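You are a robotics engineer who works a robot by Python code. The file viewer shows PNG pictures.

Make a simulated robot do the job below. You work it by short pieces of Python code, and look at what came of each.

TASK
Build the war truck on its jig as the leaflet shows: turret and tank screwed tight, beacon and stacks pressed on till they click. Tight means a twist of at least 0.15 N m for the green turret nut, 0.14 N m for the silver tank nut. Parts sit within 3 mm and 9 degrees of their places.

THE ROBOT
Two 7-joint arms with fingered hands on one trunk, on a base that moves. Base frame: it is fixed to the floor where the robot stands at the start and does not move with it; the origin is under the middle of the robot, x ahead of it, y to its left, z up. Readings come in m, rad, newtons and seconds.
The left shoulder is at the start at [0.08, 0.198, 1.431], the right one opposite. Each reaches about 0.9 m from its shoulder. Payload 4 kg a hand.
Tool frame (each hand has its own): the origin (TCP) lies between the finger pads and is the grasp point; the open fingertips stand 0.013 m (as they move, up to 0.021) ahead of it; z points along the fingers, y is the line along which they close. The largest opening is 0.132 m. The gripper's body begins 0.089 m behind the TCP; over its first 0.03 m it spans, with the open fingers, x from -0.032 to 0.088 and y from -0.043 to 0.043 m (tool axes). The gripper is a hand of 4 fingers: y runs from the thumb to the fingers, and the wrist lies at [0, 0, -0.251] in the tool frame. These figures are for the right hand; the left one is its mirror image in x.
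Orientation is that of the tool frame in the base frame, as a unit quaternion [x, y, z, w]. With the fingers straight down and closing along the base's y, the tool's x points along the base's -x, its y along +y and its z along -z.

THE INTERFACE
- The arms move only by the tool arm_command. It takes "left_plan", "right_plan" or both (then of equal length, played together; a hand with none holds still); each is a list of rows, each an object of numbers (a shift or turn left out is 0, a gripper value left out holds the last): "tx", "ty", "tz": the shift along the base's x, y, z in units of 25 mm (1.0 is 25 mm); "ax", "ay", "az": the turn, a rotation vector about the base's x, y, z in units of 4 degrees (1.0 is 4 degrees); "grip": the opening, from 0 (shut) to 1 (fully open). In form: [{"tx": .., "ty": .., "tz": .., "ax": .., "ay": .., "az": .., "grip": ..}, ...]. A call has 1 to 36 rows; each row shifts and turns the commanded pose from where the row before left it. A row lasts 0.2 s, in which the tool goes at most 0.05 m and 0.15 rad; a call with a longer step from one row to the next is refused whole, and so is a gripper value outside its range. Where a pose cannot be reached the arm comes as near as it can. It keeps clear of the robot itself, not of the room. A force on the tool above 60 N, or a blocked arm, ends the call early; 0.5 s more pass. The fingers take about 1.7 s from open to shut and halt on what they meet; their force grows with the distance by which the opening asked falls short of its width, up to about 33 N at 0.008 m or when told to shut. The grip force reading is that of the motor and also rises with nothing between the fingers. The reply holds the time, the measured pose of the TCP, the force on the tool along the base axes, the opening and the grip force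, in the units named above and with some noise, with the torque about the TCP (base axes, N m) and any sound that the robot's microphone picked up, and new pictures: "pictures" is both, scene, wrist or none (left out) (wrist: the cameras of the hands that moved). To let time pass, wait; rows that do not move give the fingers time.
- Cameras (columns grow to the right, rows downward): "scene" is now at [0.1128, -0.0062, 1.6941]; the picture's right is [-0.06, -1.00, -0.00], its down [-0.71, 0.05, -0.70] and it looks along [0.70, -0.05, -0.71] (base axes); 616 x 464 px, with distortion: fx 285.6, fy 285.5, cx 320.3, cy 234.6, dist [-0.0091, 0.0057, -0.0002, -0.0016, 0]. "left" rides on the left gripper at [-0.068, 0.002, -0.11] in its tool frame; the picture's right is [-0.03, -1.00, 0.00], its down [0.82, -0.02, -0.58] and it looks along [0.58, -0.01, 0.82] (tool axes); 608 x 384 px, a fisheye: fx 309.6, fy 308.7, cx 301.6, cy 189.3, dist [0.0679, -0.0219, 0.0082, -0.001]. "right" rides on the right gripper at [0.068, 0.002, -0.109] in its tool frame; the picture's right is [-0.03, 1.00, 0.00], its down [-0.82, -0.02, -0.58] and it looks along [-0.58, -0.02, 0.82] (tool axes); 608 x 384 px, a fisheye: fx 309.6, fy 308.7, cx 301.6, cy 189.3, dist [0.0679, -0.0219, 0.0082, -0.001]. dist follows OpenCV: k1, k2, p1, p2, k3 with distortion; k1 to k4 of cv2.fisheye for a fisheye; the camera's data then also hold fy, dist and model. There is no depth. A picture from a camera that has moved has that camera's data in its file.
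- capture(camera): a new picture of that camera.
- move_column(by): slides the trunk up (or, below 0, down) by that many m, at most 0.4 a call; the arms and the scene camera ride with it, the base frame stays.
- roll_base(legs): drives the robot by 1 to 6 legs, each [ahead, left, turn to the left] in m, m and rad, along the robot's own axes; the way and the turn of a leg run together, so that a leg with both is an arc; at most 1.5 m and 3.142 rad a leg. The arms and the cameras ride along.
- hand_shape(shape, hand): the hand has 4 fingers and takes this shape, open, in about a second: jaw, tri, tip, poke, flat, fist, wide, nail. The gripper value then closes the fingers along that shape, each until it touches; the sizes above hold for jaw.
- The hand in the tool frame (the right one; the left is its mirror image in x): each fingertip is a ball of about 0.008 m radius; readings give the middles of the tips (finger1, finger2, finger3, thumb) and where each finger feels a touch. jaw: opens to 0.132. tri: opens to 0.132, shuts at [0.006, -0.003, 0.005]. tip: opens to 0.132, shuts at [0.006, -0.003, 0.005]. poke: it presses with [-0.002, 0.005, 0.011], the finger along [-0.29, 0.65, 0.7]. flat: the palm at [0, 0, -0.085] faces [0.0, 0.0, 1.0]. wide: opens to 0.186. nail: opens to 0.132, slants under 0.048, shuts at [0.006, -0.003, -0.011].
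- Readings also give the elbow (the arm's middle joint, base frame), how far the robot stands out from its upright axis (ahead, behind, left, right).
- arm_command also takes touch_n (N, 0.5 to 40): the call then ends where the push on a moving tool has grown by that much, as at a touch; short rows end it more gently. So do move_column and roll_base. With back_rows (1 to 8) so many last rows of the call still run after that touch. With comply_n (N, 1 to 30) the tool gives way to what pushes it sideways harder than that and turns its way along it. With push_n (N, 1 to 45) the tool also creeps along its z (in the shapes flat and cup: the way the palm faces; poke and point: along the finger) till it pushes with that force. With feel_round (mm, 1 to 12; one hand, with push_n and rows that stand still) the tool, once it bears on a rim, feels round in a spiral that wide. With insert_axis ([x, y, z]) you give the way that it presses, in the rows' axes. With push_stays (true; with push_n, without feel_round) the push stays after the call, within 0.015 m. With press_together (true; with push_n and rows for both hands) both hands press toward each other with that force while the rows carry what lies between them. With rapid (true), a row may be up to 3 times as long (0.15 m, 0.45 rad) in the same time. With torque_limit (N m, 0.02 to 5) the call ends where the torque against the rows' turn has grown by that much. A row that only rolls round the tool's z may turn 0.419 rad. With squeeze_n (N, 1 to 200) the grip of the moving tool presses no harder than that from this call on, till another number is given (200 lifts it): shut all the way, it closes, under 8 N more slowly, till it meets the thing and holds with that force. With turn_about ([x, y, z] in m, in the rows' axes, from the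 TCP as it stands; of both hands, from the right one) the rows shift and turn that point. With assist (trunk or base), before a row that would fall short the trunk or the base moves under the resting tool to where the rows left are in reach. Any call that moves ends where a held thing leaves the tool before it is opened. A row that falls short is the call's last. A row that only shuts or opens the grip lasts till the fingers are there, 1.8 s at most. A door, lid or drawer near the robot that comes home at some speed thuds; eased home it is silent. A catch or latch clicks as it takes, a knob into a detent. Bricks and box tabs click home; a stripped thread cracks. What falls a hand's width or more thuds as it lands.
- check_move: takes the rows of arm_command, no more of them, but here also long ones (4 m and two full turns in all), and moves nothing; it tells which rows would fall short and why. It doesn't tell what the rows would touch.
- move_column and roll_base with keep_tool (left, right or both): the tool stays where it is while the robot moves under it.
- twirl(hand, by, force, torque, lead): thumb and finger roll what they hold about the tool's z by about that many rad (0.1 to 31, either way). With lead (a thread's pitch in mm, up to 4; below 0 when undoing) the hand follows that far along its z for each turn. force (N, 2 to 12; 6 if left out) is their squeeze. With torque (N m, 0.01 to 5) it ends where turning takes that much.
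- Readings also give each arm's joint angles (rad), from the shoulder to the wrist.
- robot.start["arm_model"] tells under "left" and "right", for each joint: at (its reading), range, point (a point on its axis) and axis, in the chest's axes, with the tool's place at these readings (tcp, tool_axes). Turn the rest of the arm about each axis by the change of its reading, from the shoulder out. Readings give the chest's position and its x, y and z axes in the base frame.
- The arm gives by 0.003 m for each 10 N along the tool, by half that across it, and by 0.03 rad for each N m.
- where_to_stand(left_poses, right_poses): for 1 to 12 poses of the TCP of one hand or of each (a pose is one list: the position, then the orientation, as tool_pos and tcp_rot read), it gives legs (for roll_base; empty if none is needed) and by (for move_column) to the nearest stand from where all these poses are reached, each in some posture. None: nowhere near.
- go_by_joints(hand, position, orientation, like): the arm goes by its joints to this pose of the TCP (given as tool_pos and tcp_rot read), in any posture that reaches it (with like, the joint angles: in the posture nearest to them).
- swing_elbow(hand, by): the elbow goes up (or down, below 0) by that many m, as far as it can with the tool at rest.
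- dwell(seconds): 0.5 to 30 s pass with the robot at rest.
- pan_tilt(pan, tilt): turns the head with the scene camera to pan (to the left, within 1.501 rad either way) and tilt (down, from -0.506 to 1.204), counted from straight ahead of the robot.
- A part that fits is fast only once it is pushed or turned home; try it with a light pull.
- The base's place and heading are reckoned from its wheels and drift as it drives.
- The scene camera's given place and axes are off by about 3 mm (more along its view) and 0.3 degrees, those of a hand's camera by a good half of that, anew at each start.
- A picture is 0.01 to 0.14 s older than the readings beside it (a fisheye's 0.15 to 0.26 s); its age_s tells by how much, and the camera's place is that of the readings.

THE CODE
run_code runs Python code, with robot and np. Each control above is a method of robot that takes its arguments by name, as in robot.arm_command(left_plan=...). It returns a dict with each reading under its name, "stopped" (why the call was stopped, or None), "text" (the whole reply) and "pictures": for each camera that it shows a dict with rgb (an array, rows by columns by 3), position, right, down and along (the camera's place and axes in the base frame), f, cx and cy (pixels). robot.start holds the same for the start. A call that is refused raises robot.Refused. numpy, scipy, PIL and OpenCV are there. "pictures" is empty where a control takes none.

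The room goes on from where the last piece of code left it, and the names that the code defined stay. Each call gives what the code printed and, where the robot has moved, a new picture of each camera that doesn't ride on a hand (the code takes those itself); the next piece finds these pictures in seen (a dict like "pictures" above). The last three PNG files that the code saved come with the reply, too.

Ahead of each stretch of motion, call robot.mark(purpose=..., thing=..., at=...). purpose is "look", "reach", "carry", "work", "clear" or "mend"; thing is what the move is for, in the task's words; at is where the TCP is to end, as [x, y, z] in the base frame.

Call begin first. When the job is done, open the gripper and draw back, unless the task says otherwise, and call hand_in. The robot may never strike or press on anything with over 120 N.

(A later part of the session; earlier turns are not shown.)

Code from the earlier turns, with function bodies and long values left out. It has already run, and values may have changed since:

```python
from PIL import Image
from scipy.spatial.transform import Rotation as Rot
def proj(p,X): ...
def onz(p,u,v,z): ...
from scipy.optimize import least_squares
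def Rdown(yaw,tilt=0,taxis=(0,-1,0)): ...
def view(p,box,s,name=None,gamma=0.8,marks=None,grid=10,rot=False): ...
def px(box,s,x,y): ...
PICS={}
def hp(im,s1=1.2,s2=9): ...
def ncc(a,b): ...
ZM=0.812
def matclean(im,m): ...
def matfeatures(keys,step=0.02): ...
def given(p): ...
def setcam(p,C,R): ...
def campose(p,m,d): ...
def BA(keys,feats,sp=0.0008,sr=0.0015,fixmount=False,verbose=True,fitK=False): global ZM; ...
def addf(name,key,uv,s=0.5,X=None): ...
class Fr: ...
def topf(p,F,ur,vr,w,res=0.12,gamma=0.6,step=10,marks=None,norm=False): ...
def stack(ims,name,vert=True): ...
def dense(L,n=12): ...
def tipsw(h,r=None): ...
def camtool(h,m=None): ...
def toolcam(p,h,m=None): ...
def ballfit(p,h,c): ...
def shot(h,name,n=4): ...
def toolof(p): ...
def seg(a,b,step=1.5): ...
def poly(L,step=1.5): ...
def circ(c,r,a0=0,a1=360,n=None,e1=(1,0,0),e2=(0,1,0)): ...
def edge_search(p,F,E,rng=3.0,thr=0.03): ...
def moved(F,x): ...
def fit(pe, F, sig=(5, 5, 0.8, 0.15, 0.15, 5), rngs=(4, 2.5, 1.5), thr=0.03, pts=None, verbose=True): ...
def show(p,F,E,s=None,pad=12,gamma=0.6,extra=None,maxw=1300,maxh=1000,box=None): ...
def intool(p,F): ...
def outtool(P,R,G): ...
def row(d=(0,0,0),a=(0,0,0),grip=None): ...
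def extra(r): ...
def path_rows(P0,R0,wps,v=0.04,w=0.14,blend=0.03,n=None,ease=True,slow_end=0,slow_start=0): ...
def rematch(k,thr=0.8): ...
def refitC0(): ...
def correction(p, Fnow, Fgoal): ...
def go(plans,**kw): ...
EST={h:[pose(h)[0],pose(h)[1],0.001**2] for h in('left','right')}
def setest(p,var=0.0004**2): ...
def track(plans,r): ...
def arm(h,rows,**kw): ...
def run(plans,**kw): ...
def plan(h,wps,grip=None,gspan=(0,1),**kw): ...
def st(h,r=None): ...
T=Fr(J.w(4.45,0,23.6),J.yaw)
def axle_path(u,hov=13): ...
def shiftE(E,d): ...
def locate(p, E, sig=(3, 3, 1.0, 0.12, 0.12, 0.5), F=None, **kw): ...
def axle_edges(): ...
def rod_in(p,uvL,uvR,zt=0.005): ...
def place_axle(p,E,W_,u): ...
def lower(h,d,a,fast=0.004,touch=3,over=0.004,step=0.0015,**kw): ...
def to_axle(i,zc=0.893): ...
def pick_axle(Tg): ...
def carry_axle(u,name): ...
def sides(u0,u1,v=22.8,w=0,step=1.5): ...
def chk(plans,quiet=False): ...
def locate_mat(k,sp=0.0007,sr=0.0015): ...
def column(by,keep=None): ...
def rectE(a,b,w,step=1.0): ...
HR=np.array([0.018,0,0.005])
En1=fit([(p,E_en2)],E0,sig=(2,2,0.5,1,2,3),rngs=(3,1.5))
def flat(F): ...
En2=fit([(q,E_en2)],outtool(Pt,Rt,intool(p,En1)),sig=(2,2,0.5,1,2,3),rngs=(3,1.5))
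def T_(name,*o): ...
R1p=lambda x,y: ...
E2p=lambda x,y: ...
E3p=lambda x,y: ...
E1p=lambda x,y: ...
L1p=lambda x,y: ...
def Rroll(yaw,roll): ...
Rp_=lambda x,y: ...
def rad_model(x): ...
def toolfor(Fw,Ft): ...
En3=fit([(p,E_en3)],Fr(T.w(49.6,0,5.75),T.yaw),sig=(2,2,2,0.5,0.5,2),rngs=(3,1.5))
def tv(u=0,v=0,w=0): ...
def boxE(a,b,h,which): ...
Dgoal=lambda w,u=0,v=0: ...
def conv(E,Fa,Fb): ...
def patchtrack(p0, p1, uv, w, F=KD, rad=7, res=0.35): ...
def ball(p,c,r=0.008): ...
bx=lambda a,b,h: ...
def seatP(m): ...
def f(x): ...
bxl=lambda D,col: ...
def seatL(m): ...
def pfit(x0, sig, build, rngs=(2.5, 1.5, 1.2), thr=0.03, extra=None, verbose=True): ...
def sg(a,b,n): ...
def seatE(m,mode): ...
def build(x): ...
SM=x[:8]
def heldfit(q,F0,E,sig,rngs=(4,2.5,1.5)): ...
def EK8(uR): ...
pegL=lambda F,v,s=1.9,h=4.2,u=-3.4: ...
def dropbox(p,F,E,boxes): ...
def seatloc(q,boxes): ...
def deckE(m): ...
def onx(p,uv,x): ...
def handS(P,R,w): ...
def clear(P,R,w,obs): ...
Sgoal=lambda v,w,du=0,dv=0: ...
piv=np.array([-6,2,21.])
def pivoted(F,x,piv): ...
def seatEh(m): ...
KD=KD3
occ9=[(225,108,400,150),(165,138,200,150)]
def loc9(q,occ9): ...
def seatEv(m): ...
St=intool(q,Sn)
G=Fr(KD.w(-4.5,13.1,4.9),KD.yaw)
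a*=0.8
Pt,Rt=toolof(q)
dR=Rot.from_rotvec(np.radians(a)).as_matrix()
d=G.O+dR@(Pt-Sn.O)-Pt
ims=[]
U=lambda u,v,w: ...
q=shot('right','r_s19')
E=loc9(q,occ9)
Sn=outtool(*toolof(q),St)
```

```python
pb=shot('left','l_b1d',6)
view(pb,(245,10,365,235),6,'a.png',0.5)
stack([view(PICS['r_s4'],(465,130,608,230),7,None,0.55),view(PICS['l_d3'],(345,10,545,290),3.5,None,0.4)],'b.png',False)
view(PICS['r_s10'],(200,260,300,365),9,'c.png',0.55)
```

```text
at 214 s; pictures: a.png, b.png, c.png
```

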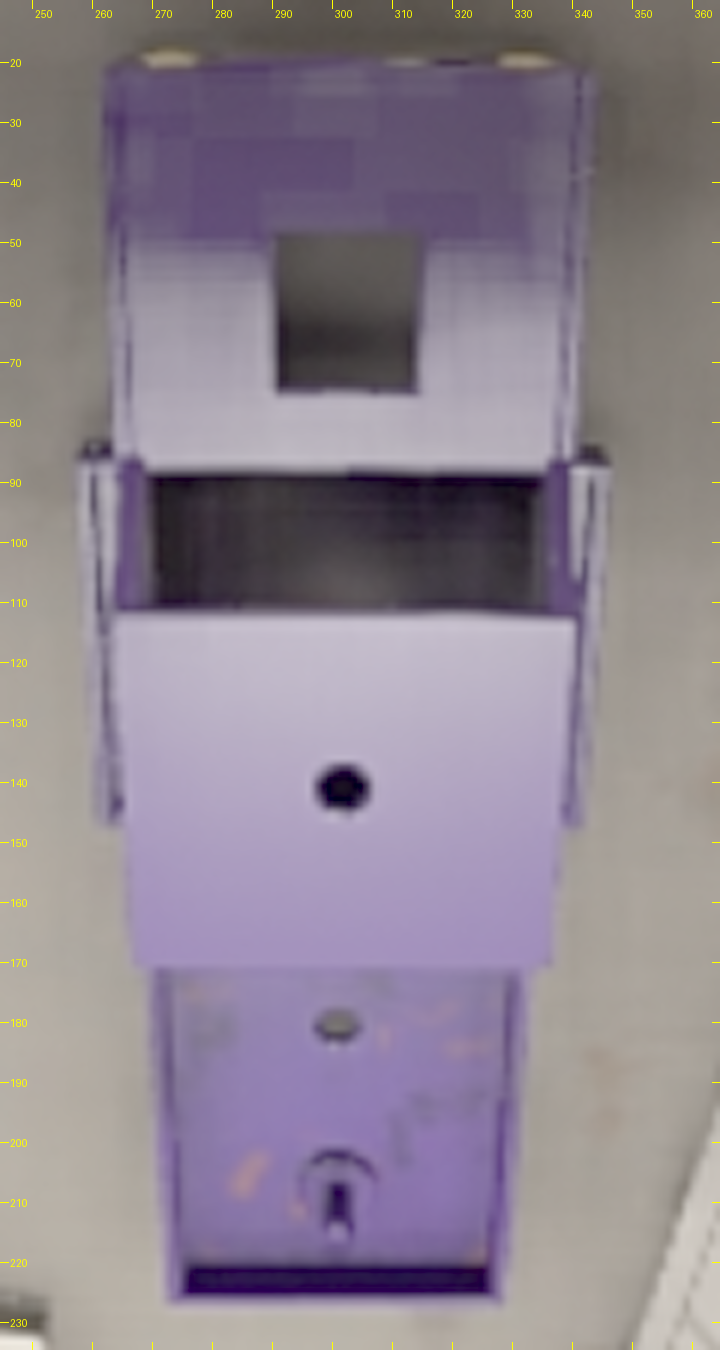

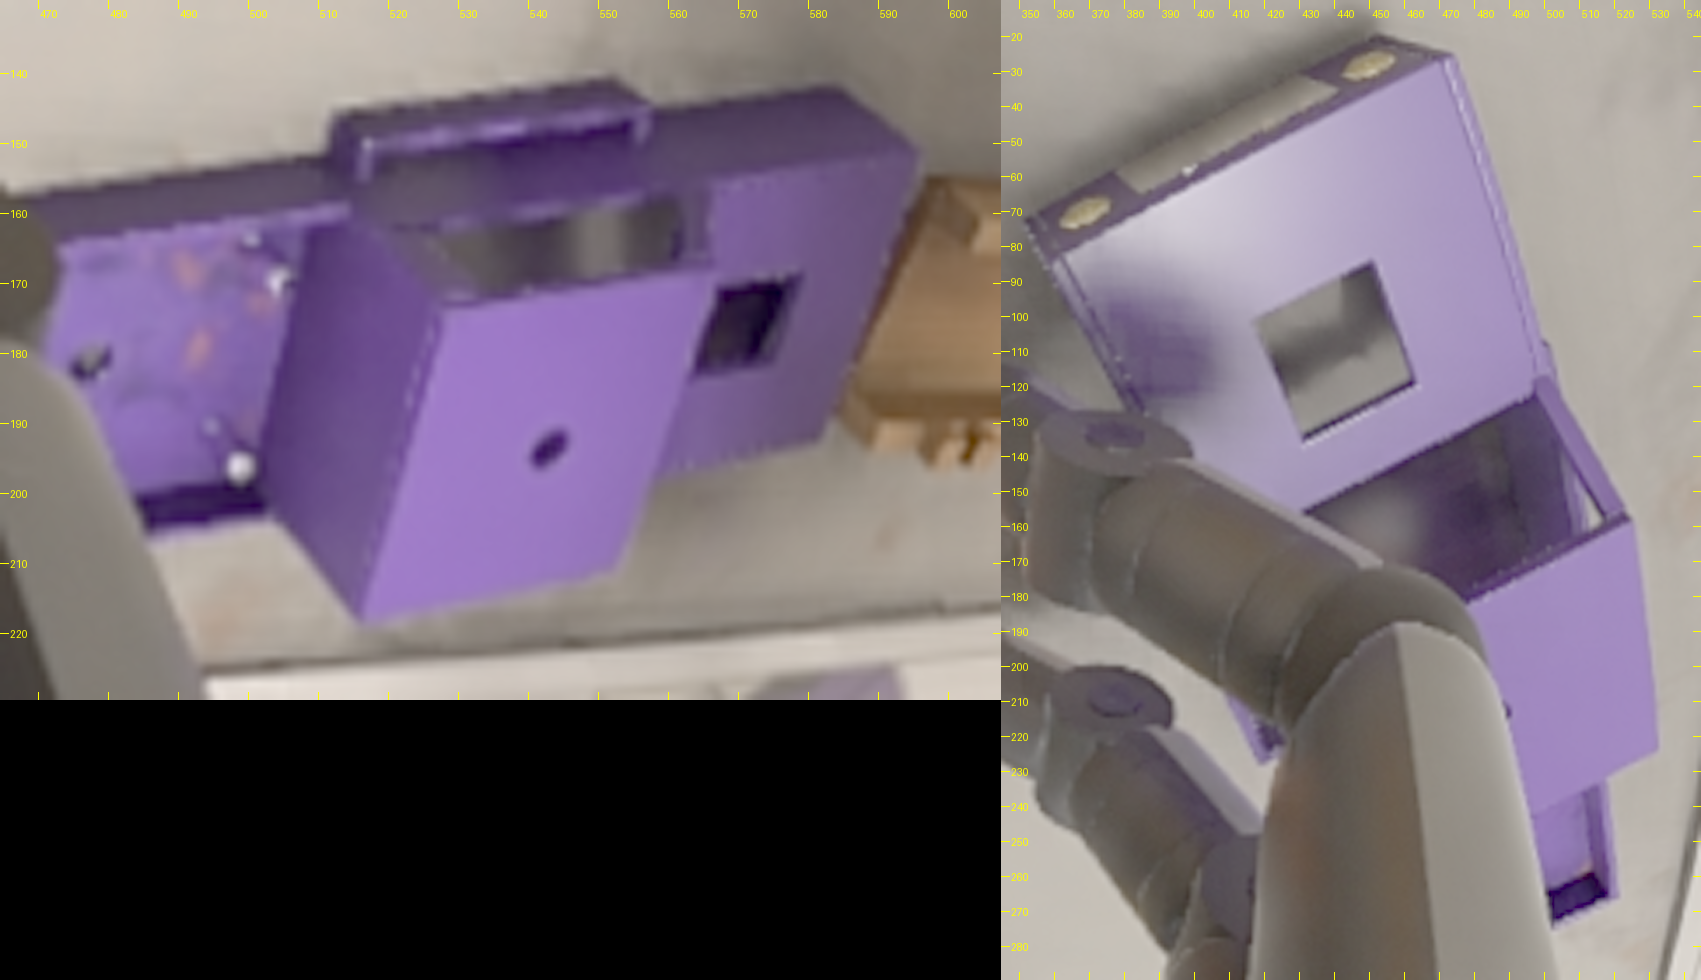

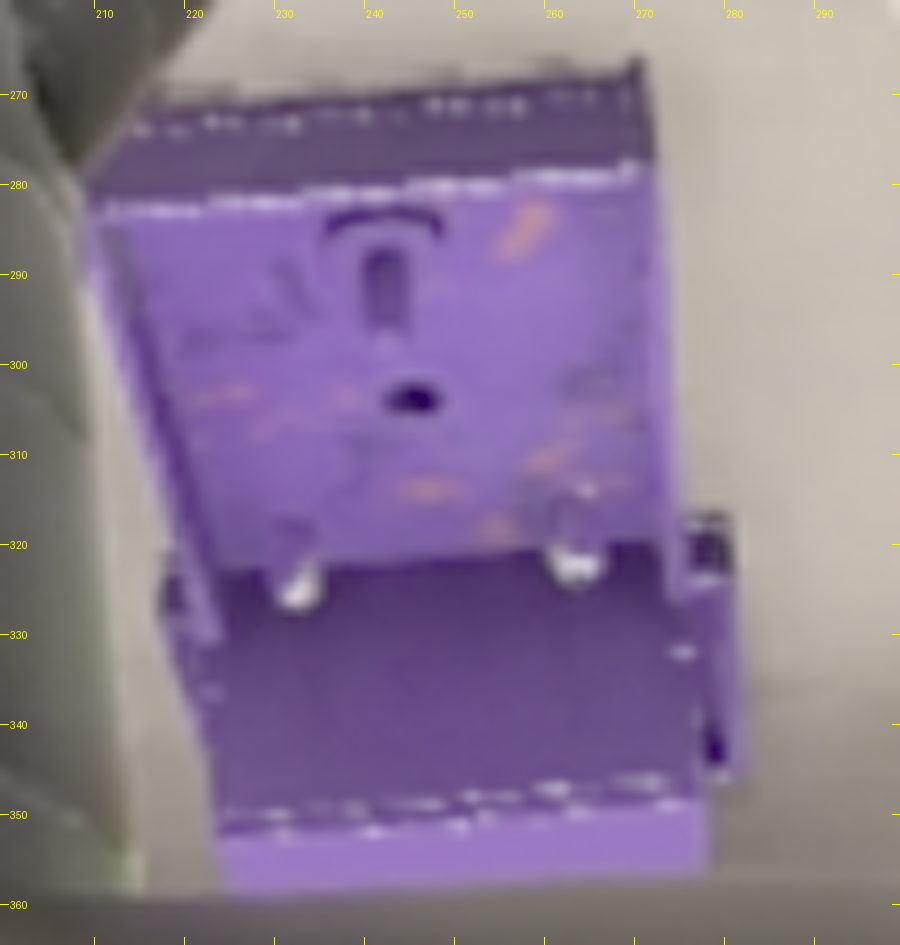

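```python
names=['uN','hw','hH','h0','h1','hv','rf','rr','rw','hR','ub','hB','us','hs','uT','hT','p0','p1','pw','hP','uk','vk','hk']
b0=dict(uN=76,hw=25,hH=22,h0=43,h1=59,hv=7.5,rf=20,rr=-24,rw=24,hR=40.7,ub=-54.1,hB=8,us=-82,hs=18,uT=-98,hT=16,p0=-22,p1=31,pw=29,hP=10,uk=-31,vk=14,hk=16)
def bodyP(b):
    P={}
    for g,s in(('L',1),('R',-1)):
        P.update({'nose'+g:(b['uN'],s*b['hw'],b['hH']),'noseb'+g:(b['uN'],s*b['hw'],0),'hf'+g:(b['h1'],s*b['hv'],b['hH']),'hr'+g:(b['h0'],s*b['hv'],b['hH']),'rf'+g:(b['rf'],s*b['rw'],b['hR']),'rr'+g:(b['rr'],s*b['rw'],b['hR']),
         'tail'+g:(b['uT'],s*b['hw'],b['hT']),'tailb'+g:(b['uT'],s*b['hw'],0),'pf'+g:(b['p1'],s*b['pw'],b['hP']),'pr'+g:(b['p0'],s*b['pw'],b['hP']),'pfb'+g:(b['p1'],s*b['pw'],0),'prb'+g:(b['p0'],s*b['pw'],0),'k'+g:(b['uk'],s*b['vk'],b['hk']),'kb'+g:(b['uk'],s*b['vk'],b['hB'])})
    P.update(hole=(0,0,b['hR']),bed=(b['ub'],0,b['hB']),sp=(b['us'],0,b['hs']),spb=(b['us'],0,b['hB']+1))
    return P
ob={'l_b1d':dict(noseL=(261.9,20.6),noseR=(343.8,20.9),hfL=(290.4,48.3),hfR=(315.4,48.2),hrL=(290.6,75.2),hrR=(314.4,75.2),rfL=(263.9,111.5),rfR=(340.9,112.3),rrL=(266.8,170.8),rrR=(336.8,170.8),hole=(301.6,141),bed=(300.8,180.6),sp=(300.9,214.6),spb=(300.9,206.3),tailL=(272.4,226.6),tailR=(328.6,226.8),pfL=(257.4,86.3),pfR=(346.4,86.6),prL=(260.9,147.1),prR=(341.6,147.4)),
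'r_s4':dict(rrL=(527.4,173.1),rfL=(566.9,168.1),rrR=(516,218.4),rfR=(552.9,211.3),hole=(543,193.7),noseL=(596.1,151.3),noseR=(581.7,192.7),nosebL=(584.3,141.9),hfL=(579.6,168.4),hfR=(575.3,181.9),hrR=(563.3,183.6),bed=(477.6,181.4),kL=(504.1,169.7),kR=(498.9,196.3),kbL=(500.3,164),kbR=(494.9,190.6),prbL=(512.6,146.1),pfbL=(552.4,140.6),prL=(516.4,150),pfL=(557.1,144.3)),
'l_d3':{k:px((345,10),3.5,x-1001,y) for k,(x,y) in dict(noseR=(1452,53),noseL=(1047,262),nosebR=(1378,35),nosebL=(1024,217),hfR=(1374,261),hfL=(1253,321),hrR=(1416,385),hrL=(1303,443),rfR=(1632,517),rrR=(1659,749),tailR=(1618,897)).items()},
'r_s10':{k:px((200,260),9,x,y) for k,(x,y) in dict(tailbL=(645,58),tailL=(657,166),tailR=(83,210),bed=(414,399),sp=(388,340),kL=(578,565),kR=(298,590),rrL=(706,802),rrR=(218,836),prbL=(733,512),prL=(736,580)).items()}}
keysB=list(ob)
def f(x):
    b=dict(zip(names,x[:len(names)]));P=bodyP(b);o=len(names);out=[]
    for j,k in enumerate(keysB):
        dd=x[o+3+3*j:o+6+3*j];F=Fr(np.array([x[o],x[o+1],ZM*1000])/1000+dd/1000,x[o+2])
        for n,uv in ob[k].items(): e=(proj(PICS[k],F.w(P[n]))[0]-uv)/0.5;out.append(e/np.sqrt(1+e@e/9)**0.5)
        out.append(dd/(0.7 if j==0 else 1.2))
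    return np.concatenate(out+[(x[:o]-np.array([b0[n] for n in names]))/10])
s=least_squares(f,np.r_[[b0[n] for n in names],681,108,99,np.zeros(3*len(keysB))]);x=s.x;BM=dict(zip(names,x[:len(names)]));o=len(names)
print({k:round(v,1) for k,v in BM.items()});print(x[o:].round(2),s.fun.std())
B0=Fr(np.array([x[o],x[o+1],ZM*1000])/1000+x[o+3:o+6]/1000,x[o+2])
P=bodyP(BM)
for j,k in enumerate(keysB):
    F=Fr(np.array([x[o],x[o+1],ZM*1000])/1000+x[o+3+3*j:o+6+3*j]/1000,x[o+2]);print(k,{n:(proj(PICS[k],F.w(P[n]))[0]-uv).round(1).tolist() for n,uv in ob[k].items() if np.abs(proj(PICS[k],F.w(P[n]))[0]-uv).max()>0.9})
```

```text
{'uN': np.float64(77.1), 'hw': np.float64(25.6), 'hH': np.float64(19.5), 'h0': np.float64(41.1), 'h1': np.float64(59.0), 'hv': np.float64(8.0), 'rf': np.float64(21.2), 'rr': np.float64(-23.9), 'rw': np.float64(24.9), 'hR': np.float64(36.7), 'ub': np.float64(-54.0), 'hB': np.float64(3.9), 'us': np.float64(-81.9), 'hs': np.float64(16.3), 'uT': np.float64(-99.7), 'hT': np.float64(12.9), 'p0': np.float64(-19.6), 'p1': np.float64(29.8), 'pw': np.float64(31.8), 'hP': np.float64(8.0), 'uk': np.float64(-32.0), 'vk': np.float64(15.0), 'hk': np.float64(12.3)}
[680.6  104.91 101.13  -0.02   0.28   0.34   0.44   0.02  -0.6    1.02  -0.91   1.36  -1.39   0.06  -0.42] 0.5586312576785364
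l_b1d {}
r_s4 {'rrL': [1.2, 0.8]}
l_d3 {}
r_s10 {}
at 214 s; pictures: none, as the robot has not moved
```

```python
pb=PICS['l_b1d'];print('leaflet foot',[B0.l(onz(pb,u,v,ZM)).round(1) for u,v in((400,75),(370,180),(336,275))])
setest(pb);setest(PICS['r_s19'])
robot.mark(purpose='clear',thing='seat',at=[float(x) for x in EST['right'][0]+[0,0,0.045]])
r=arm('right',[row((0,0,0.0006),grip=0.007/0.132),row(grip=0.011/0.132)]);st('right')
P0,R0,_=EST['right'];Rn=Rdown(60);Pn=np.array([0.885,-0.39,0.885])-Rn@HR
rr=plan('right',[(P0+[0.001,0,0.05],R0),(np.array([0.74,-0.22,0.93]),Rdown(20)),(Pn,Rn)],grip=0.045/0.132,gspan=(0.45,1),v=0.035,blend=0.025,slow_start=0.03,slow_end=0.03)
RL=Rdown(B0.yaw);PL=B0.w(-3,0,22.3)
rl=plan('left',[(PL+[0,0,0.04],RL),(PL,RL)],grip=0.067/0.132,v=0.02,blend=0.02,slow_end=0.03,n=len(rr))
print(len(rr),len(rl))
robot.mark(purpose='reach',thing='body',at=[float(x) for x in PL])
r=go({'left':rl+[row()]*2,'right':rr+[row()]*2});st('left');st('right')
p=shot('left','l_b2');q=shot('right','r_n1')
Image.fromarray(p['rgb'].astype(np.uint8)).resize((1216,768),Image.BICUBIC).save('a.png')
Image.fromarray(q['rgb'].astype(np.uint8)).resize((1216,768),Image.BICUBIC).save('b.png')
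```

```text
leaflet foot [array([ 38.8, -73. ,  -0.3]), array([-55.9, -61. ,  -0.3]), array([-187. ,  -40.9,   -0.3])]
t 215.7 right [ 0.6496 -0.1129  0.8822] est [ 0.6491 -0.1148  0.8819] yaw 1.6 F [0.7, -0.9, 0.8] M [-0.03, -0.03, 0.01] w 0.0092 gf 0.0 ['stops so far: 1'] []
15 15
t 220.0 left [0.681  0.1011 0.8355] est [0.6811 0.1019 0.8355] yaw 101.1 F [0.2, 0.2, 0.3] M [0.01, -0.02, 0.0] w 0.0667 gf 0.0 ['stops so far: 1'] []
t 220.0 right [ 0.8941 -0.3721  0.889 ] est [ 0.8941 -0.3727  0.8893] yaw 60.0 F [0.7, 0.2, 1.3] M [0.01, -0.04, -0.01] w 0.0455 gf 0.2 ['stops so far: 1'] []
at 220 s; pictures: scene, a.png, b.png
```

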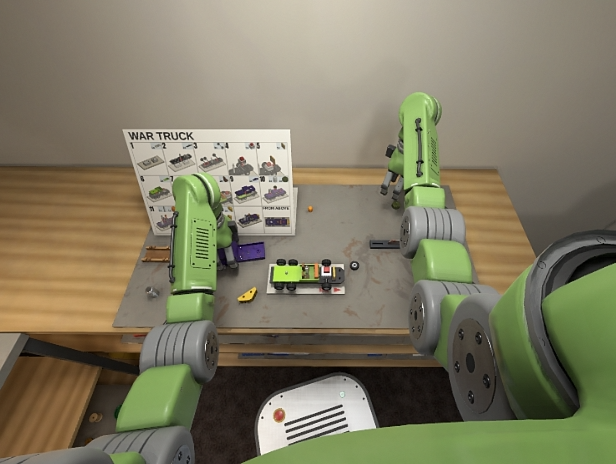

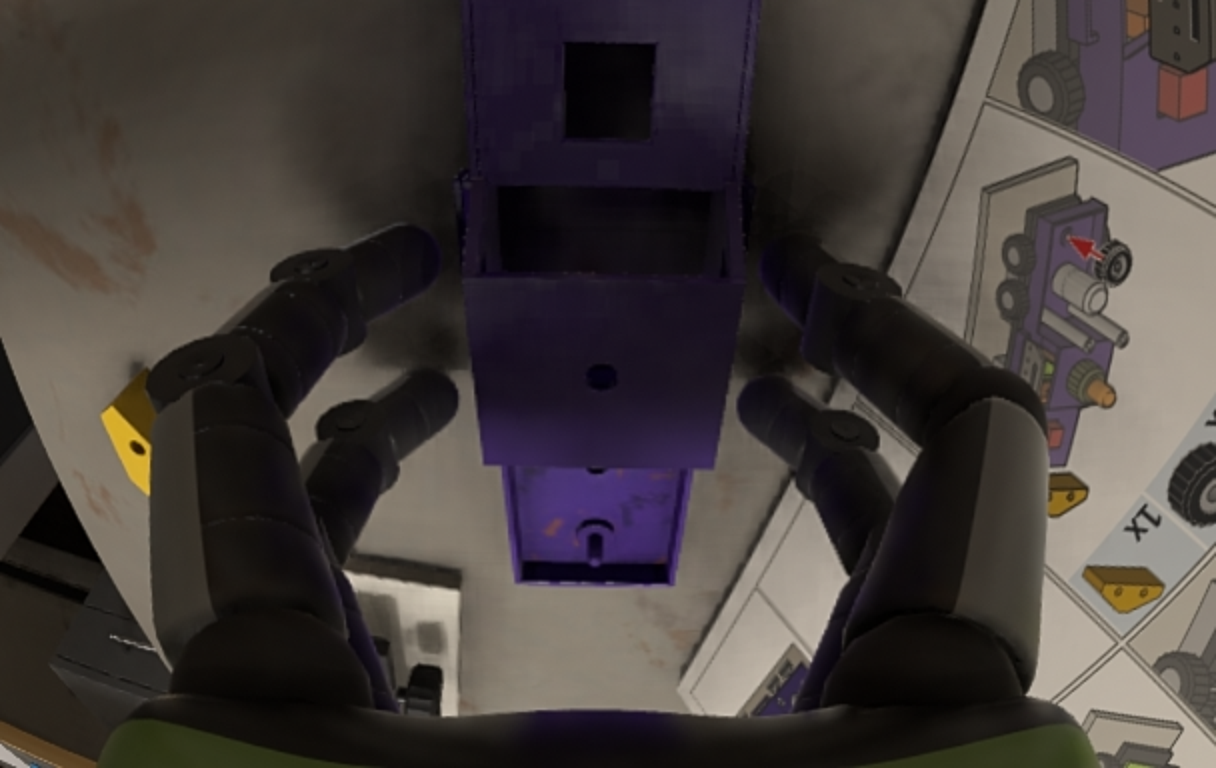

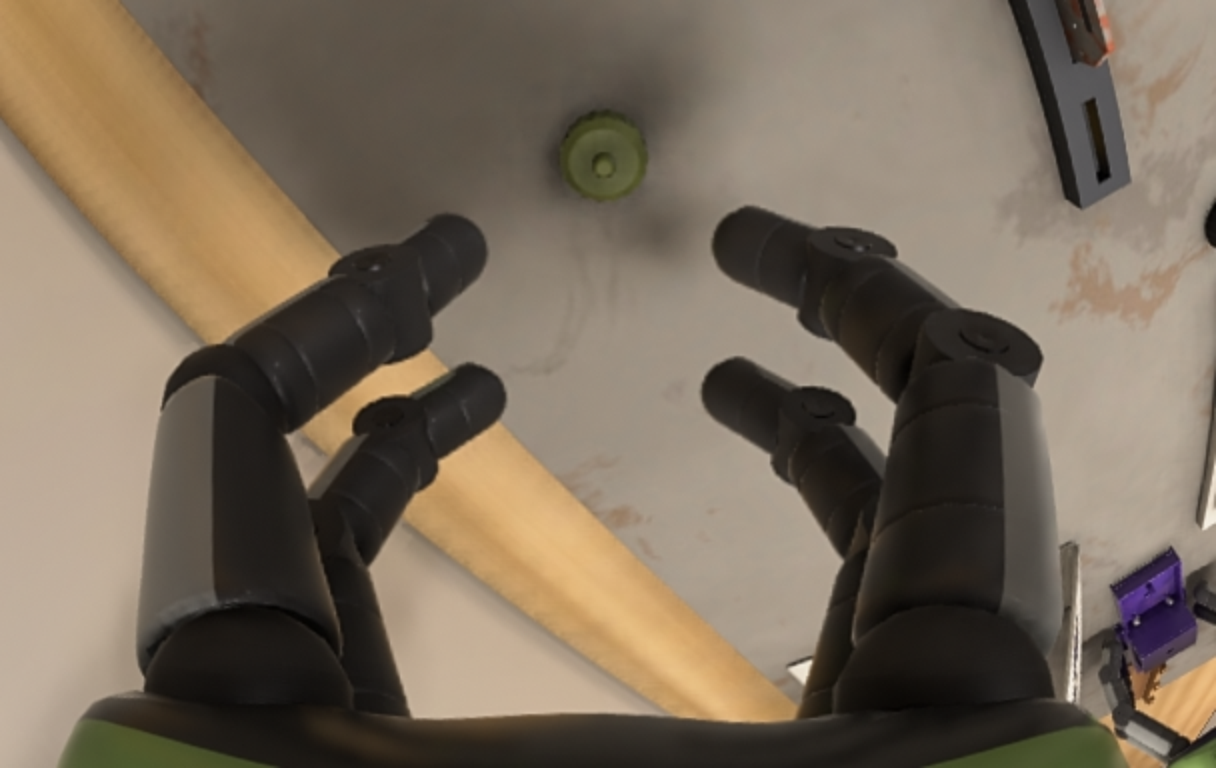

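```python
bn=['hw','hH','h0','h1','hv','rf','rr','rw','hR','uT','hT','rh','ub','hB','rb','uW']
BM.update(rh=3.1,rb=3.1,uW=32.5)
def bodyE(b,far=False):
    E=[]
    for s in(1,-1):
        E+=[sg((b['h0']+1,s*b['hv'],b['hH']),(b['h1']-1,s*b['hv'],b['hH']),12),sg((b['rr']+1,s*b['rw'],b['hR']),(-2 if not far else -14,s*b['rw'],b['hR']),16),sg((b['uT']+1,s*b['hw'],b['hT']),(-52,s*b['hw'],b['hT']),25),sg((38,s*b['hw'],b['hH']),(60,s*b['hw'],b['hH']),16)]
    E+=[sg((b['h0'],-7,b['hH']),(b['h0'],7,b['hH']),12),sg((b['h1'],-7,b['hH']),(b['h1'],7,b['hH']),12),sg((b['rf'],-20,b['hR']),(b['rf'],20,b['hR']),20),sg((b['rr'],-24,b['hR']),(b['rr'],24,b['hR']),24),sg((b['uT'],-24,b['hT']),(b['uT'],24,b['hT']),20),circ((0,0,b['hR']),b['rh'],n=24),sg((b['uW'],-18,b['hH']),(b['uW'],18,b['hH']),16)]
    if far: E+=[circ((b['ub'],0,b['hB']),b['rb'],n=20)]
    return np.vstack(E)
p=PICS['l_b2'];n_=len(bn)
def build(x):
    b=dict(BM);b.update(zip(bn,x[:n_]))
    return [(PICS['l_b1d'],moved(B0,np.r_[x[n_:n_+3],0,0,x[n_+3]]),bodyE(b,True)),(p,moved(B0,np.r_[x[n_+4:n_+7],0,0,x[n_+7]]),bodyE(b))]
sigb=[0.5,0.5,1,1,1,1,1,0.5,0.5,1,0.5,0.5,0.5,0.5,0.5,2]
x=pfit(np.r_[[BM[k] for k in bn],np.zeros(8)],sigb+[1,1,0.7,1,2,2,0.8,0.5],build,rngs=(3,2,1.2),thr=0.02)
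BM.update(zip(bn,x[:n_]));B_=build(x);B1=B_[1][1];print({k:round(BM[k],2) for k in bn})
stack([show(*B_[0],box=(245,10,365,235),s=4.5,gamma=0.5),show(*B_[1],box=(215,0,390,300),s=3.5,gamma=0.4)],'a.png',False)
print(intool(p,B1).O*1000,B1.yaw)
```

```text
x [ 25.87  18.97  40.84  58.98   7.95  21.72 -23.8   24.81  37.17 -98.56  13.05   3.04 -54.27   4.02   3.17  31.76  -0.13   0.14  -0.56  -0.06  -1.04   0.38
   1.33  -0.1 ] 
sd [0.09 0.36 0.25 0.26 0.06 0.13 0.13 0.1  0.35 0.44 0.34 0.05 0.34 0.44 0.14 0.24 0.33 0.05 0.55 0.05 0.27 0.03 0.34 0.03] ['286/286 med 0.24', '259/266 med 0.20']
{'hw': np.float64(25.87), 'hH': np.float64(18.97), 'h0': np.float64(40.84), 'h1': np.float64(58.98), 'hv': np.float64(7.95), 'rf': np.float64(21.72), 'rr': np.float64(-23.8), 'rw': np.float64(24.81), 'hR': np.float64(37.17), 'uT': np.float64(-98.56), 'hT': np.float64(13.05), 'rh': np.float64(3.04), 'ub': np.float64(-54.27), 'hB': np.float64(4.02), 'rb': np.float64(3.17), 'uW': np.float64(31.76)}
box (245, 10, 365, 235) s 4.5
box (215, 0, 390, 300) s 3.5
[-3.6305 -0.1434 22.1266] 101.03766489126147
at 220 s; pictures: a.png
```

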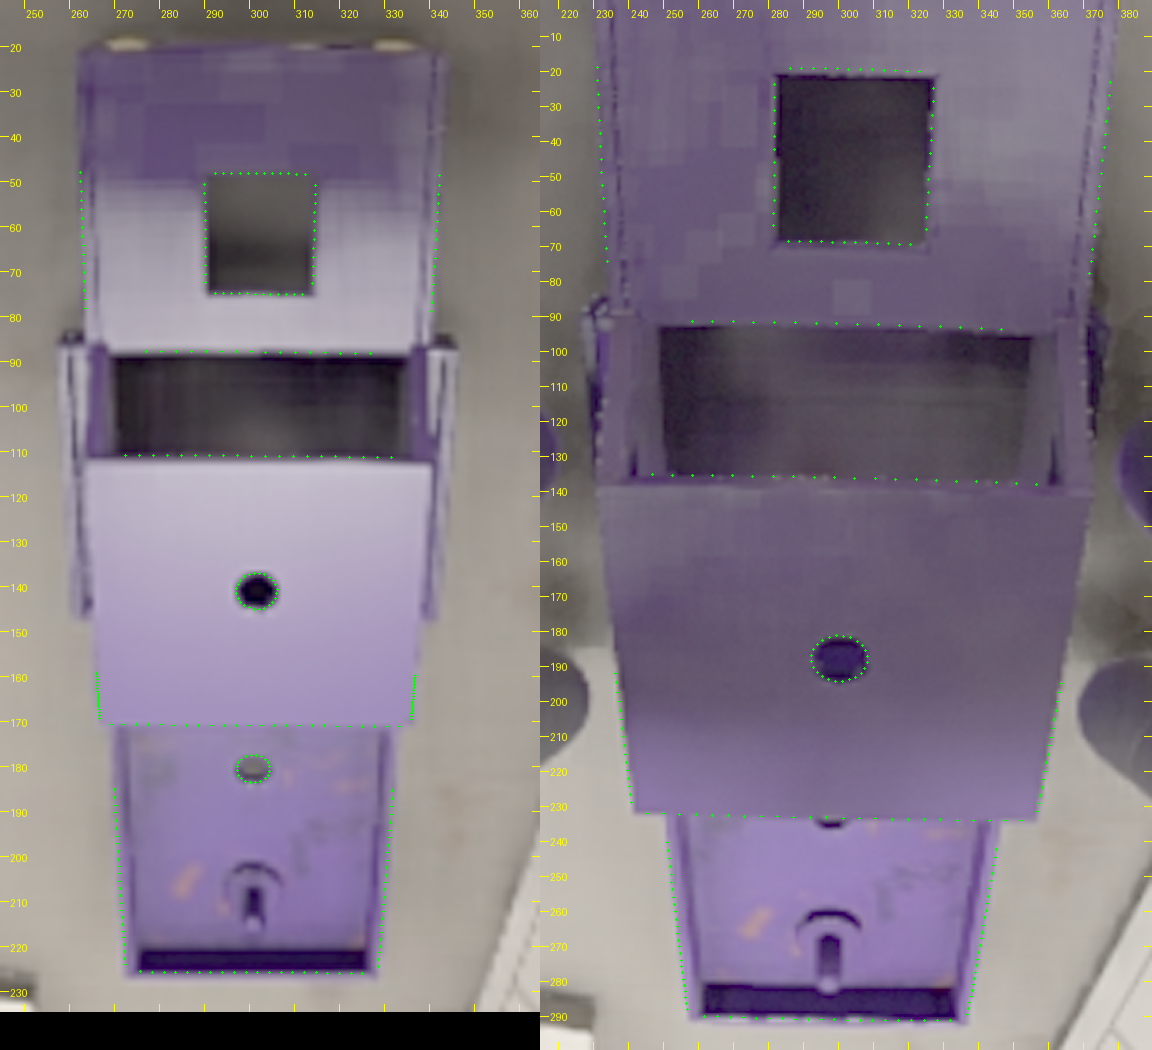

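```python
robot.mark(purpose='reach',thing='body',at=[float(x) for x in EST['left'][0]])
r=arm('left',[row(grip=0.035/0.132),row()],squeeze_n=12);st('left')
p=shot('left','l_b3');print(p['tips'])
EB=bodyE(BM);B2=fit([(p,EB)],B1,sig=(2,2,0.8,0.5,0.5,2),rngs=(4,2,1.2),thr=0.02);Bt=intool(p,B2);print(Bt.O*1000,B2.yaw,np.degrees(B2.R[2]))
show(p,B2,EB,box=(170,0,430,300),s=3.5,gamma=0.4).save('a.png')
Bgoal=lambda w,du=0,dv=0: Fr(T.w(du,dv,w),T.yaw)
Pg,Rg=toolfor(Bgoal(55),Bt);print(Pg)
P0,R0,_=EST['left'];Rz=lambda a: Rot.from_euler('z',a,degrees=True).as_matrix()
rl=plan('left',[(P0+[-0.004,0,0.05],R0),(np.array([0.635,0.05,0.925]),Rz(45)@R0),(np.array([0.615,-0.04,0.935]),Rz(115)@R0),(Pg,Rg)],v=0.03,blend=0.025,slow_start=0.025,slow_end=0.02)
print(len(rl),chk({'left':rl}))
```

```text
t 221.2 left [0.6811 0.1011 0.8353] est [0.6811 0.1018 0.8354] yaw 101.1 F [-1.3, 0.8, 0.4] M [-0.01, 0.02, 0.0] w 0.0473 gf 12.0 ['stops so far: 1'] [('left_touch', [[-0.0195, 0.0304, 0.011], [0.0167, 0.0299, 0.0102], [0.0157, -0.0302, 0.011], [-0.0183, -0.0259, 0.0049]])]
[[-0.0186  0.0319  0.0051]
 [ 0.0173  0.0323  0.0062]
 [ 0.0174 -0.0318  0.0045]
 [-0.0176 -0.0312  0.0059]]
fit d [-0.4   0.69 -0.   -0.07  0.06  0.31] sd [0.08 0.06 0.1  0.14 0.08 0.03] ['266/266 med 0.31']
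[-3.2439  0.5862 21.8989] 101.352064192544 [-0.0612 -0.0649 57.2957]
box (170, 0, 430, 300) s 3.5
[ 0.6163 -0.1206  0.9227]
25 every row is in reach
at 221 s; pictures: scene, a.png
```

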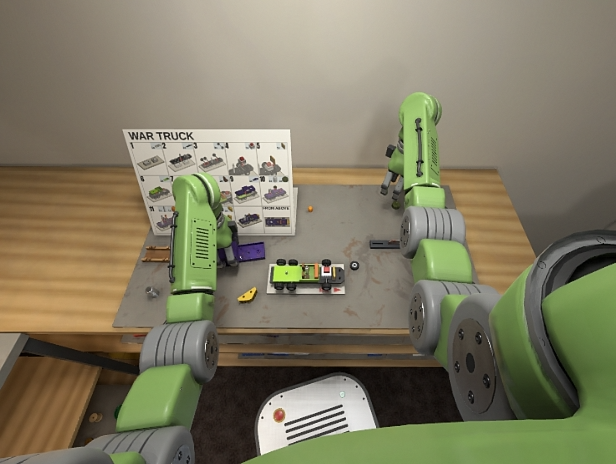

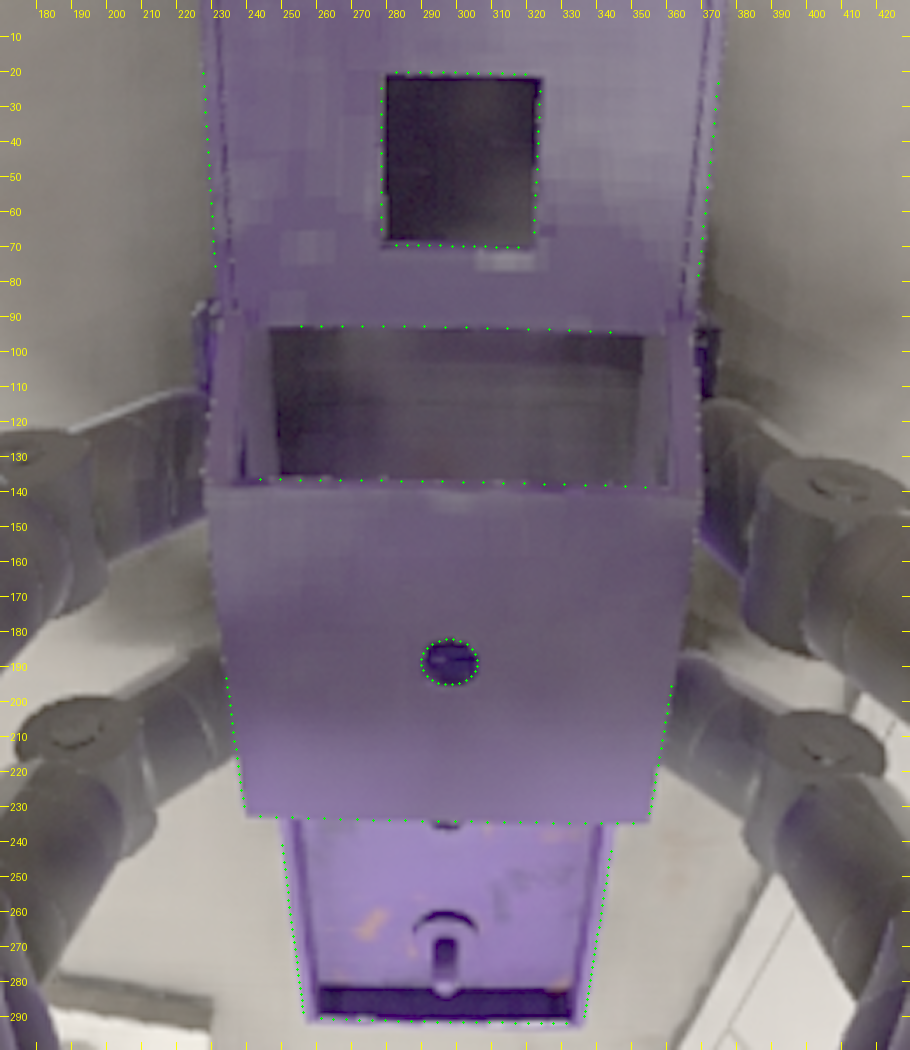

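```python
robot.mark(purpose='carry',thing='body',at=[float(x) for x in Pg-[0,0,0.0475]])
r=go({'left':rl+[row()]*2});st('left');print(r['left_joint angles'])
p=shot('left','l_b4');Bn=outtool(*toolof(p),Bt)
show(p,Bn,EB,box=(100,0,500,340),s=3,gamma=0.5,extra=[(T.w(np.vstack([seg((-107,43.6,-23.6),(98,43.6,-23.6),3),seg((-107,-43.6,-23.6),(98,-43.6,-23.6),3),seg((-107.7,-43,-23.6),(-107.7,43,-23.6),3)])[:,:3]),(255,0,0))]).save('a.png')
```

```text
t 226.9 left [ 0.6165 -0.1216  0.9224] est [ 0.6165 -0.1214  0.9225] yaw -87.9 F [0.8, -0.4, -0.8] M [-0.01, 0.01, 0.02] w 0.0473 gf 12.1 ['stops so far: 1'] [('left_touch', [[-0.0191, 0.0297, 0.0103], [0.0174, 0.0287, 0.0108], [0.0161, -0.0296, 0.0108], [-0.018, -0.0256, 0.0055]])]
[-0.682, -0.082, 1.023, 1.129, 1.824, 2.882, 2.224]
box (100, 0, 500, 340) s 3.0
at 227 s; pictures: scene, a.png
```

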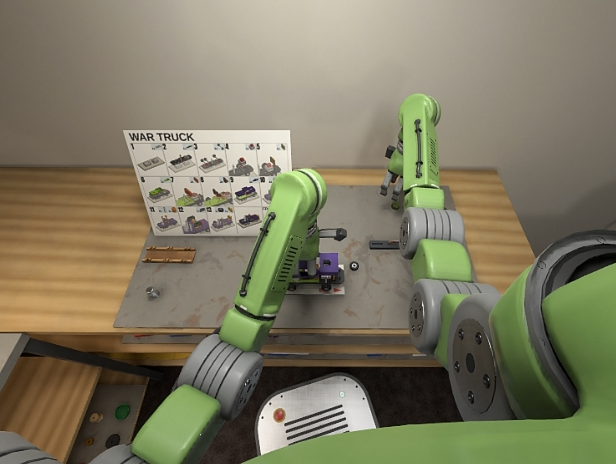

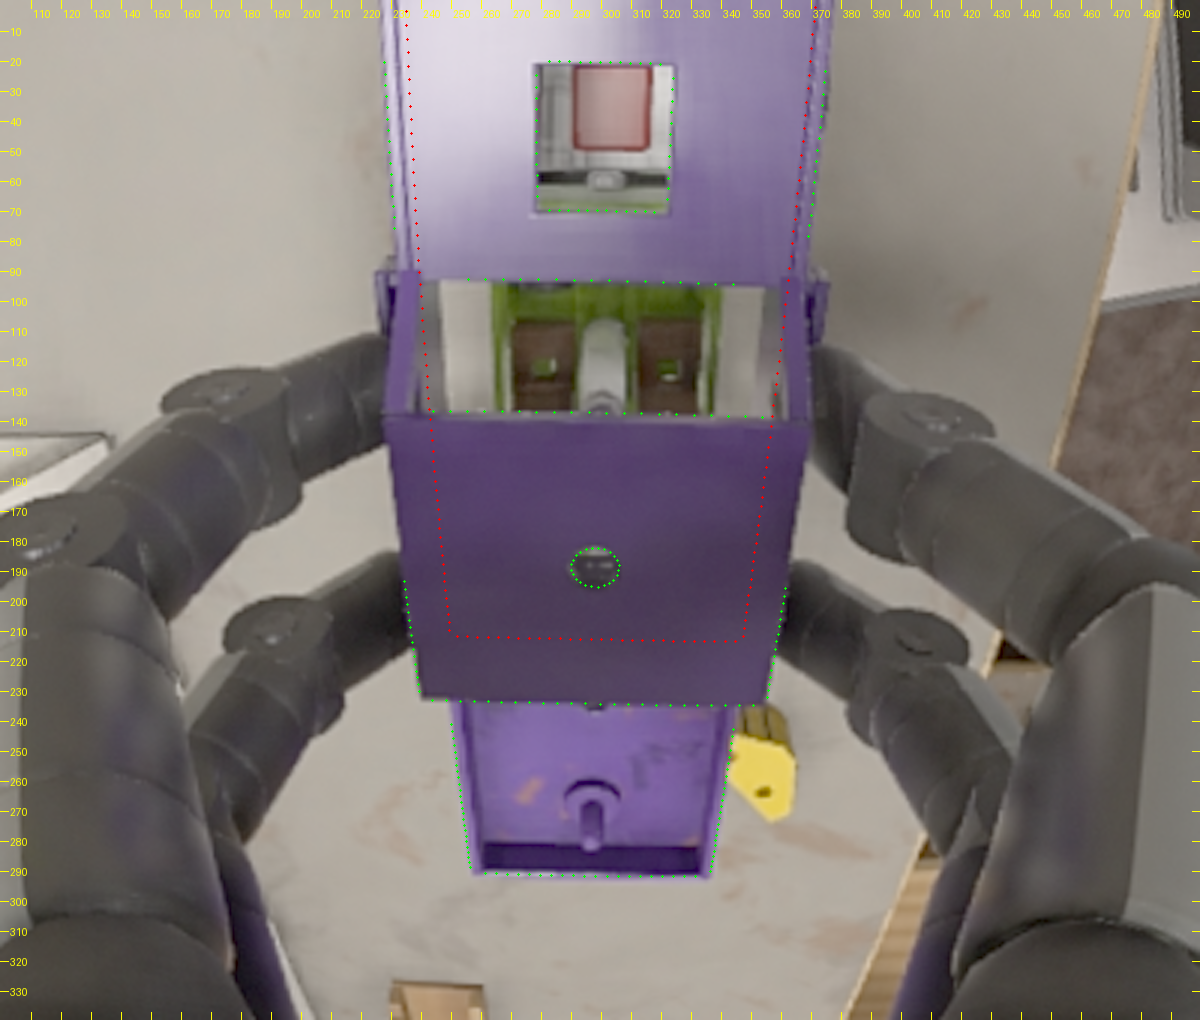

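```python
p=PICS['l_b4'];print(T.l(En3.O) if 'En3' in globals() else None,T.l(En2.O),En2.yaw-T.yaw,T.l(En1.O))
def postE(p,F,c,r,w0,w1,n=8):
    d=F.l(p['position'])[:2]-np.array(c);d/=np.linalg.norm(d);e=np.array([-d[1],d[0]])
    return np.vstack([sg((*(np.array(c)+s*r*e),w0),(*(np.array(c)+s*r*e),w1),n) for s in(1,-1)])
Ev=np.vstack([postE(p,T,(0,0),4.15,14,38,12),circ((0,0,9.3),4.3,-60,60,n=8),sg((20,43.6,-23.6),(-22,43.6,-23.6),14),sg((20,-43.6,-23.6),(-22,-43.6,-23.6),14),
   sg((44,6.1,33.75),(52,6.1,33.75),10),sg((44,-6.1,33.75),(52,-6.1,33.75),10),sg((43.2,-5,33.75),(43.2,5,33.75),10)])
show(p,T,Ev,box=(230,10,370,145),s=8,gamma=0.6).save('a.png')
```

```text
[50.3376 -0.1177  5.7875] [50.5127 -0.2795  8.1423] 180.11914407382562 [52.6759 -0.8658 15.6871]
box (230, 10, 370, 145) s 8.0
at 227 s; pictures: a.png
```

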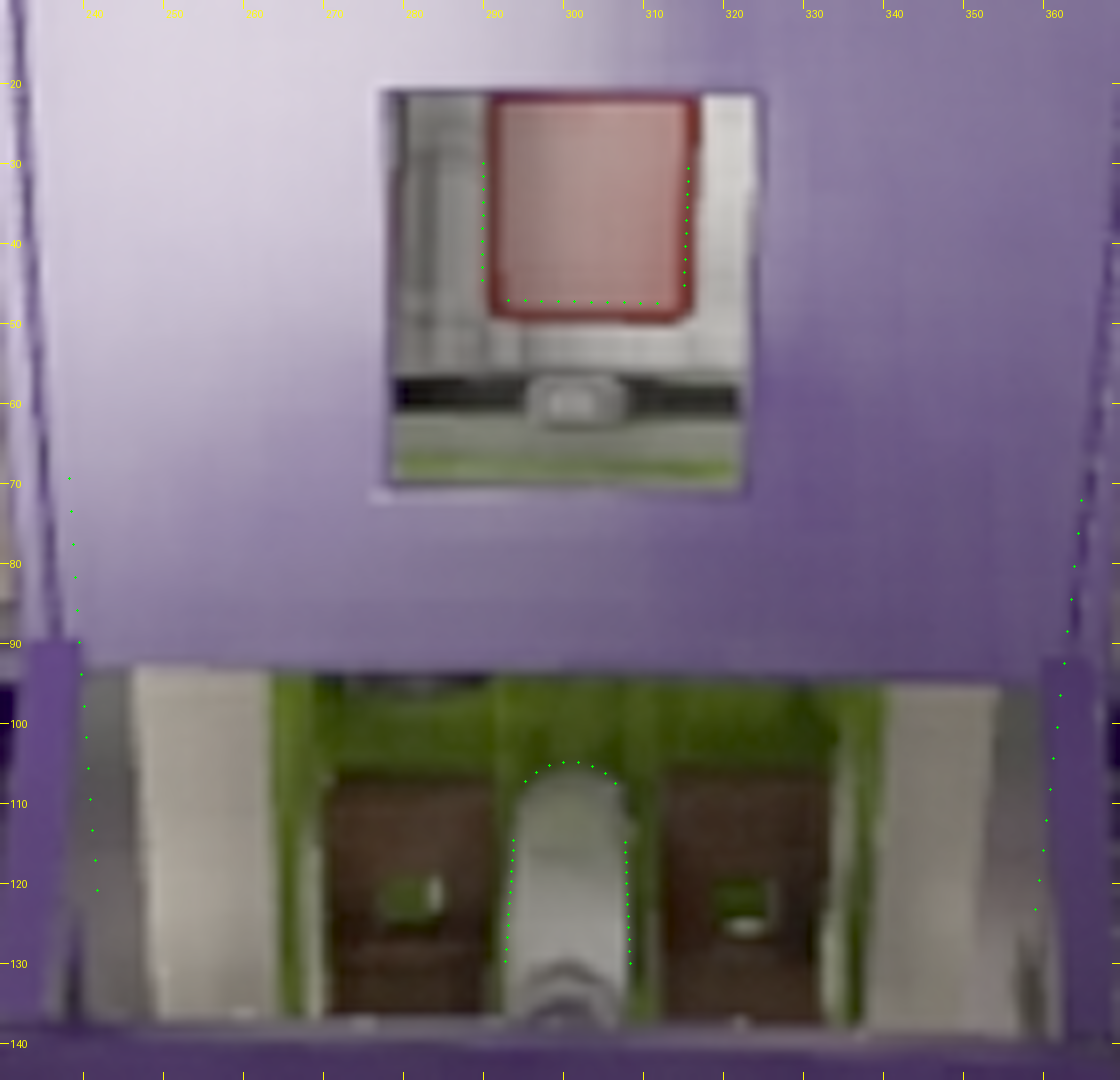

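```python
Ev=np.vstack([postE(p,T,(0,0),4.15,14,38,12),circ((0,0,9.3),4.3,-60,60,n=8),sg((44,6.2,33.75),(52,6.2,33.75),6),sg((44,-6.3,33.75),(52,-6.3,33.75),6),sg((43.0,-5,33.75),(43.0,5,33.75),6)])
locate(p,Ev,sig=(2,2,0.7,0.1,0.1,0.2),rngs=(3,1.5))
Bn=fit([(p,EB)],outtool(*toolof(p),Bt),sig=(1,1,0.5,0.5,0.5,0.5),rngs=(2,1.2),thr=0.02);Bt=intool(p,Bn);print(T.l(Bn.O),Bn.yaw-T.yaw,np.degrees(Bn.R[2]))
d,a=correction(p,Bn,Bgoal(21.5));print(d,a)
n=7;rows=[row((d[0]*0.6,d[1]*0.6,-0.002),a*0.6),row((d[0]*0.4,d[1]*0.4,-0.003),a*0.4)]+[row((0,0,(d[2]+0.007)/n))]*n+[row((0,0,-0.002)),row(),row()]
r=arm('left',rows,touch_n=2.5);st('left')
p=shot('left','l_b5');Bn=outtool(*toolof(p),Bt)
EJs=np.vstack([seg((-107,43.6,-23.6),(98,43.6,-23.6),3),seg((-107,-43.6,-23.6),(98,-43.6,-23.6),3),seg((-107.7,-43,-23.6),(-107.7,43,-23.6),3)])
show(p,Bn,EB,box=(190,0,410,300),s=4,gamma=0.5,extra=[(T.w(np.vstack([EJs,Ev])[:,:3]),(255,0,0))]).save('a.png')
```

```text
fit d [-1.17  0.08 -0.27 -0.   -0.03 -0.31] sd [0.19 0.09 0.62 0.1  0.1  0.13] ['50/50 med 0.22']
fit d [ 0.07 -0.09  0.   -0.21 -0.19  0.  ] sd [0.07 0.06 0.1  0.15 0.08 0.04] ['266/266 med 0.36']
[ 1.7703  0.4722 55.7477] 0.3985851994593901 [ 0.1156 -0.1812 57.2954]
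[-0.0006  0.0017 -0.0342] [ 0.1231 -0.1761 -0.3984]
t 229.5 left [ 0.6163 -0.119   0.8884] est [ 0.6161 -0.1194  0.8883] yaw -88.1 F [-0.4, -0.7, -2.0] M [0.02, -0.03, 0.02] w 0.0474 gf 11.6 ['stops so far: 1'] [('left_touch', [[-0.0193, 0.0302, 0.0114], [0.0169, 0.0287, 0.0111], [0.0163, -0.0298, 0.0105], [-0.0189, -0.0261, 0.0052]])]
box (190, 0, 410, 300) s 4.0
at 230 s; pictures: scene, a.png
```

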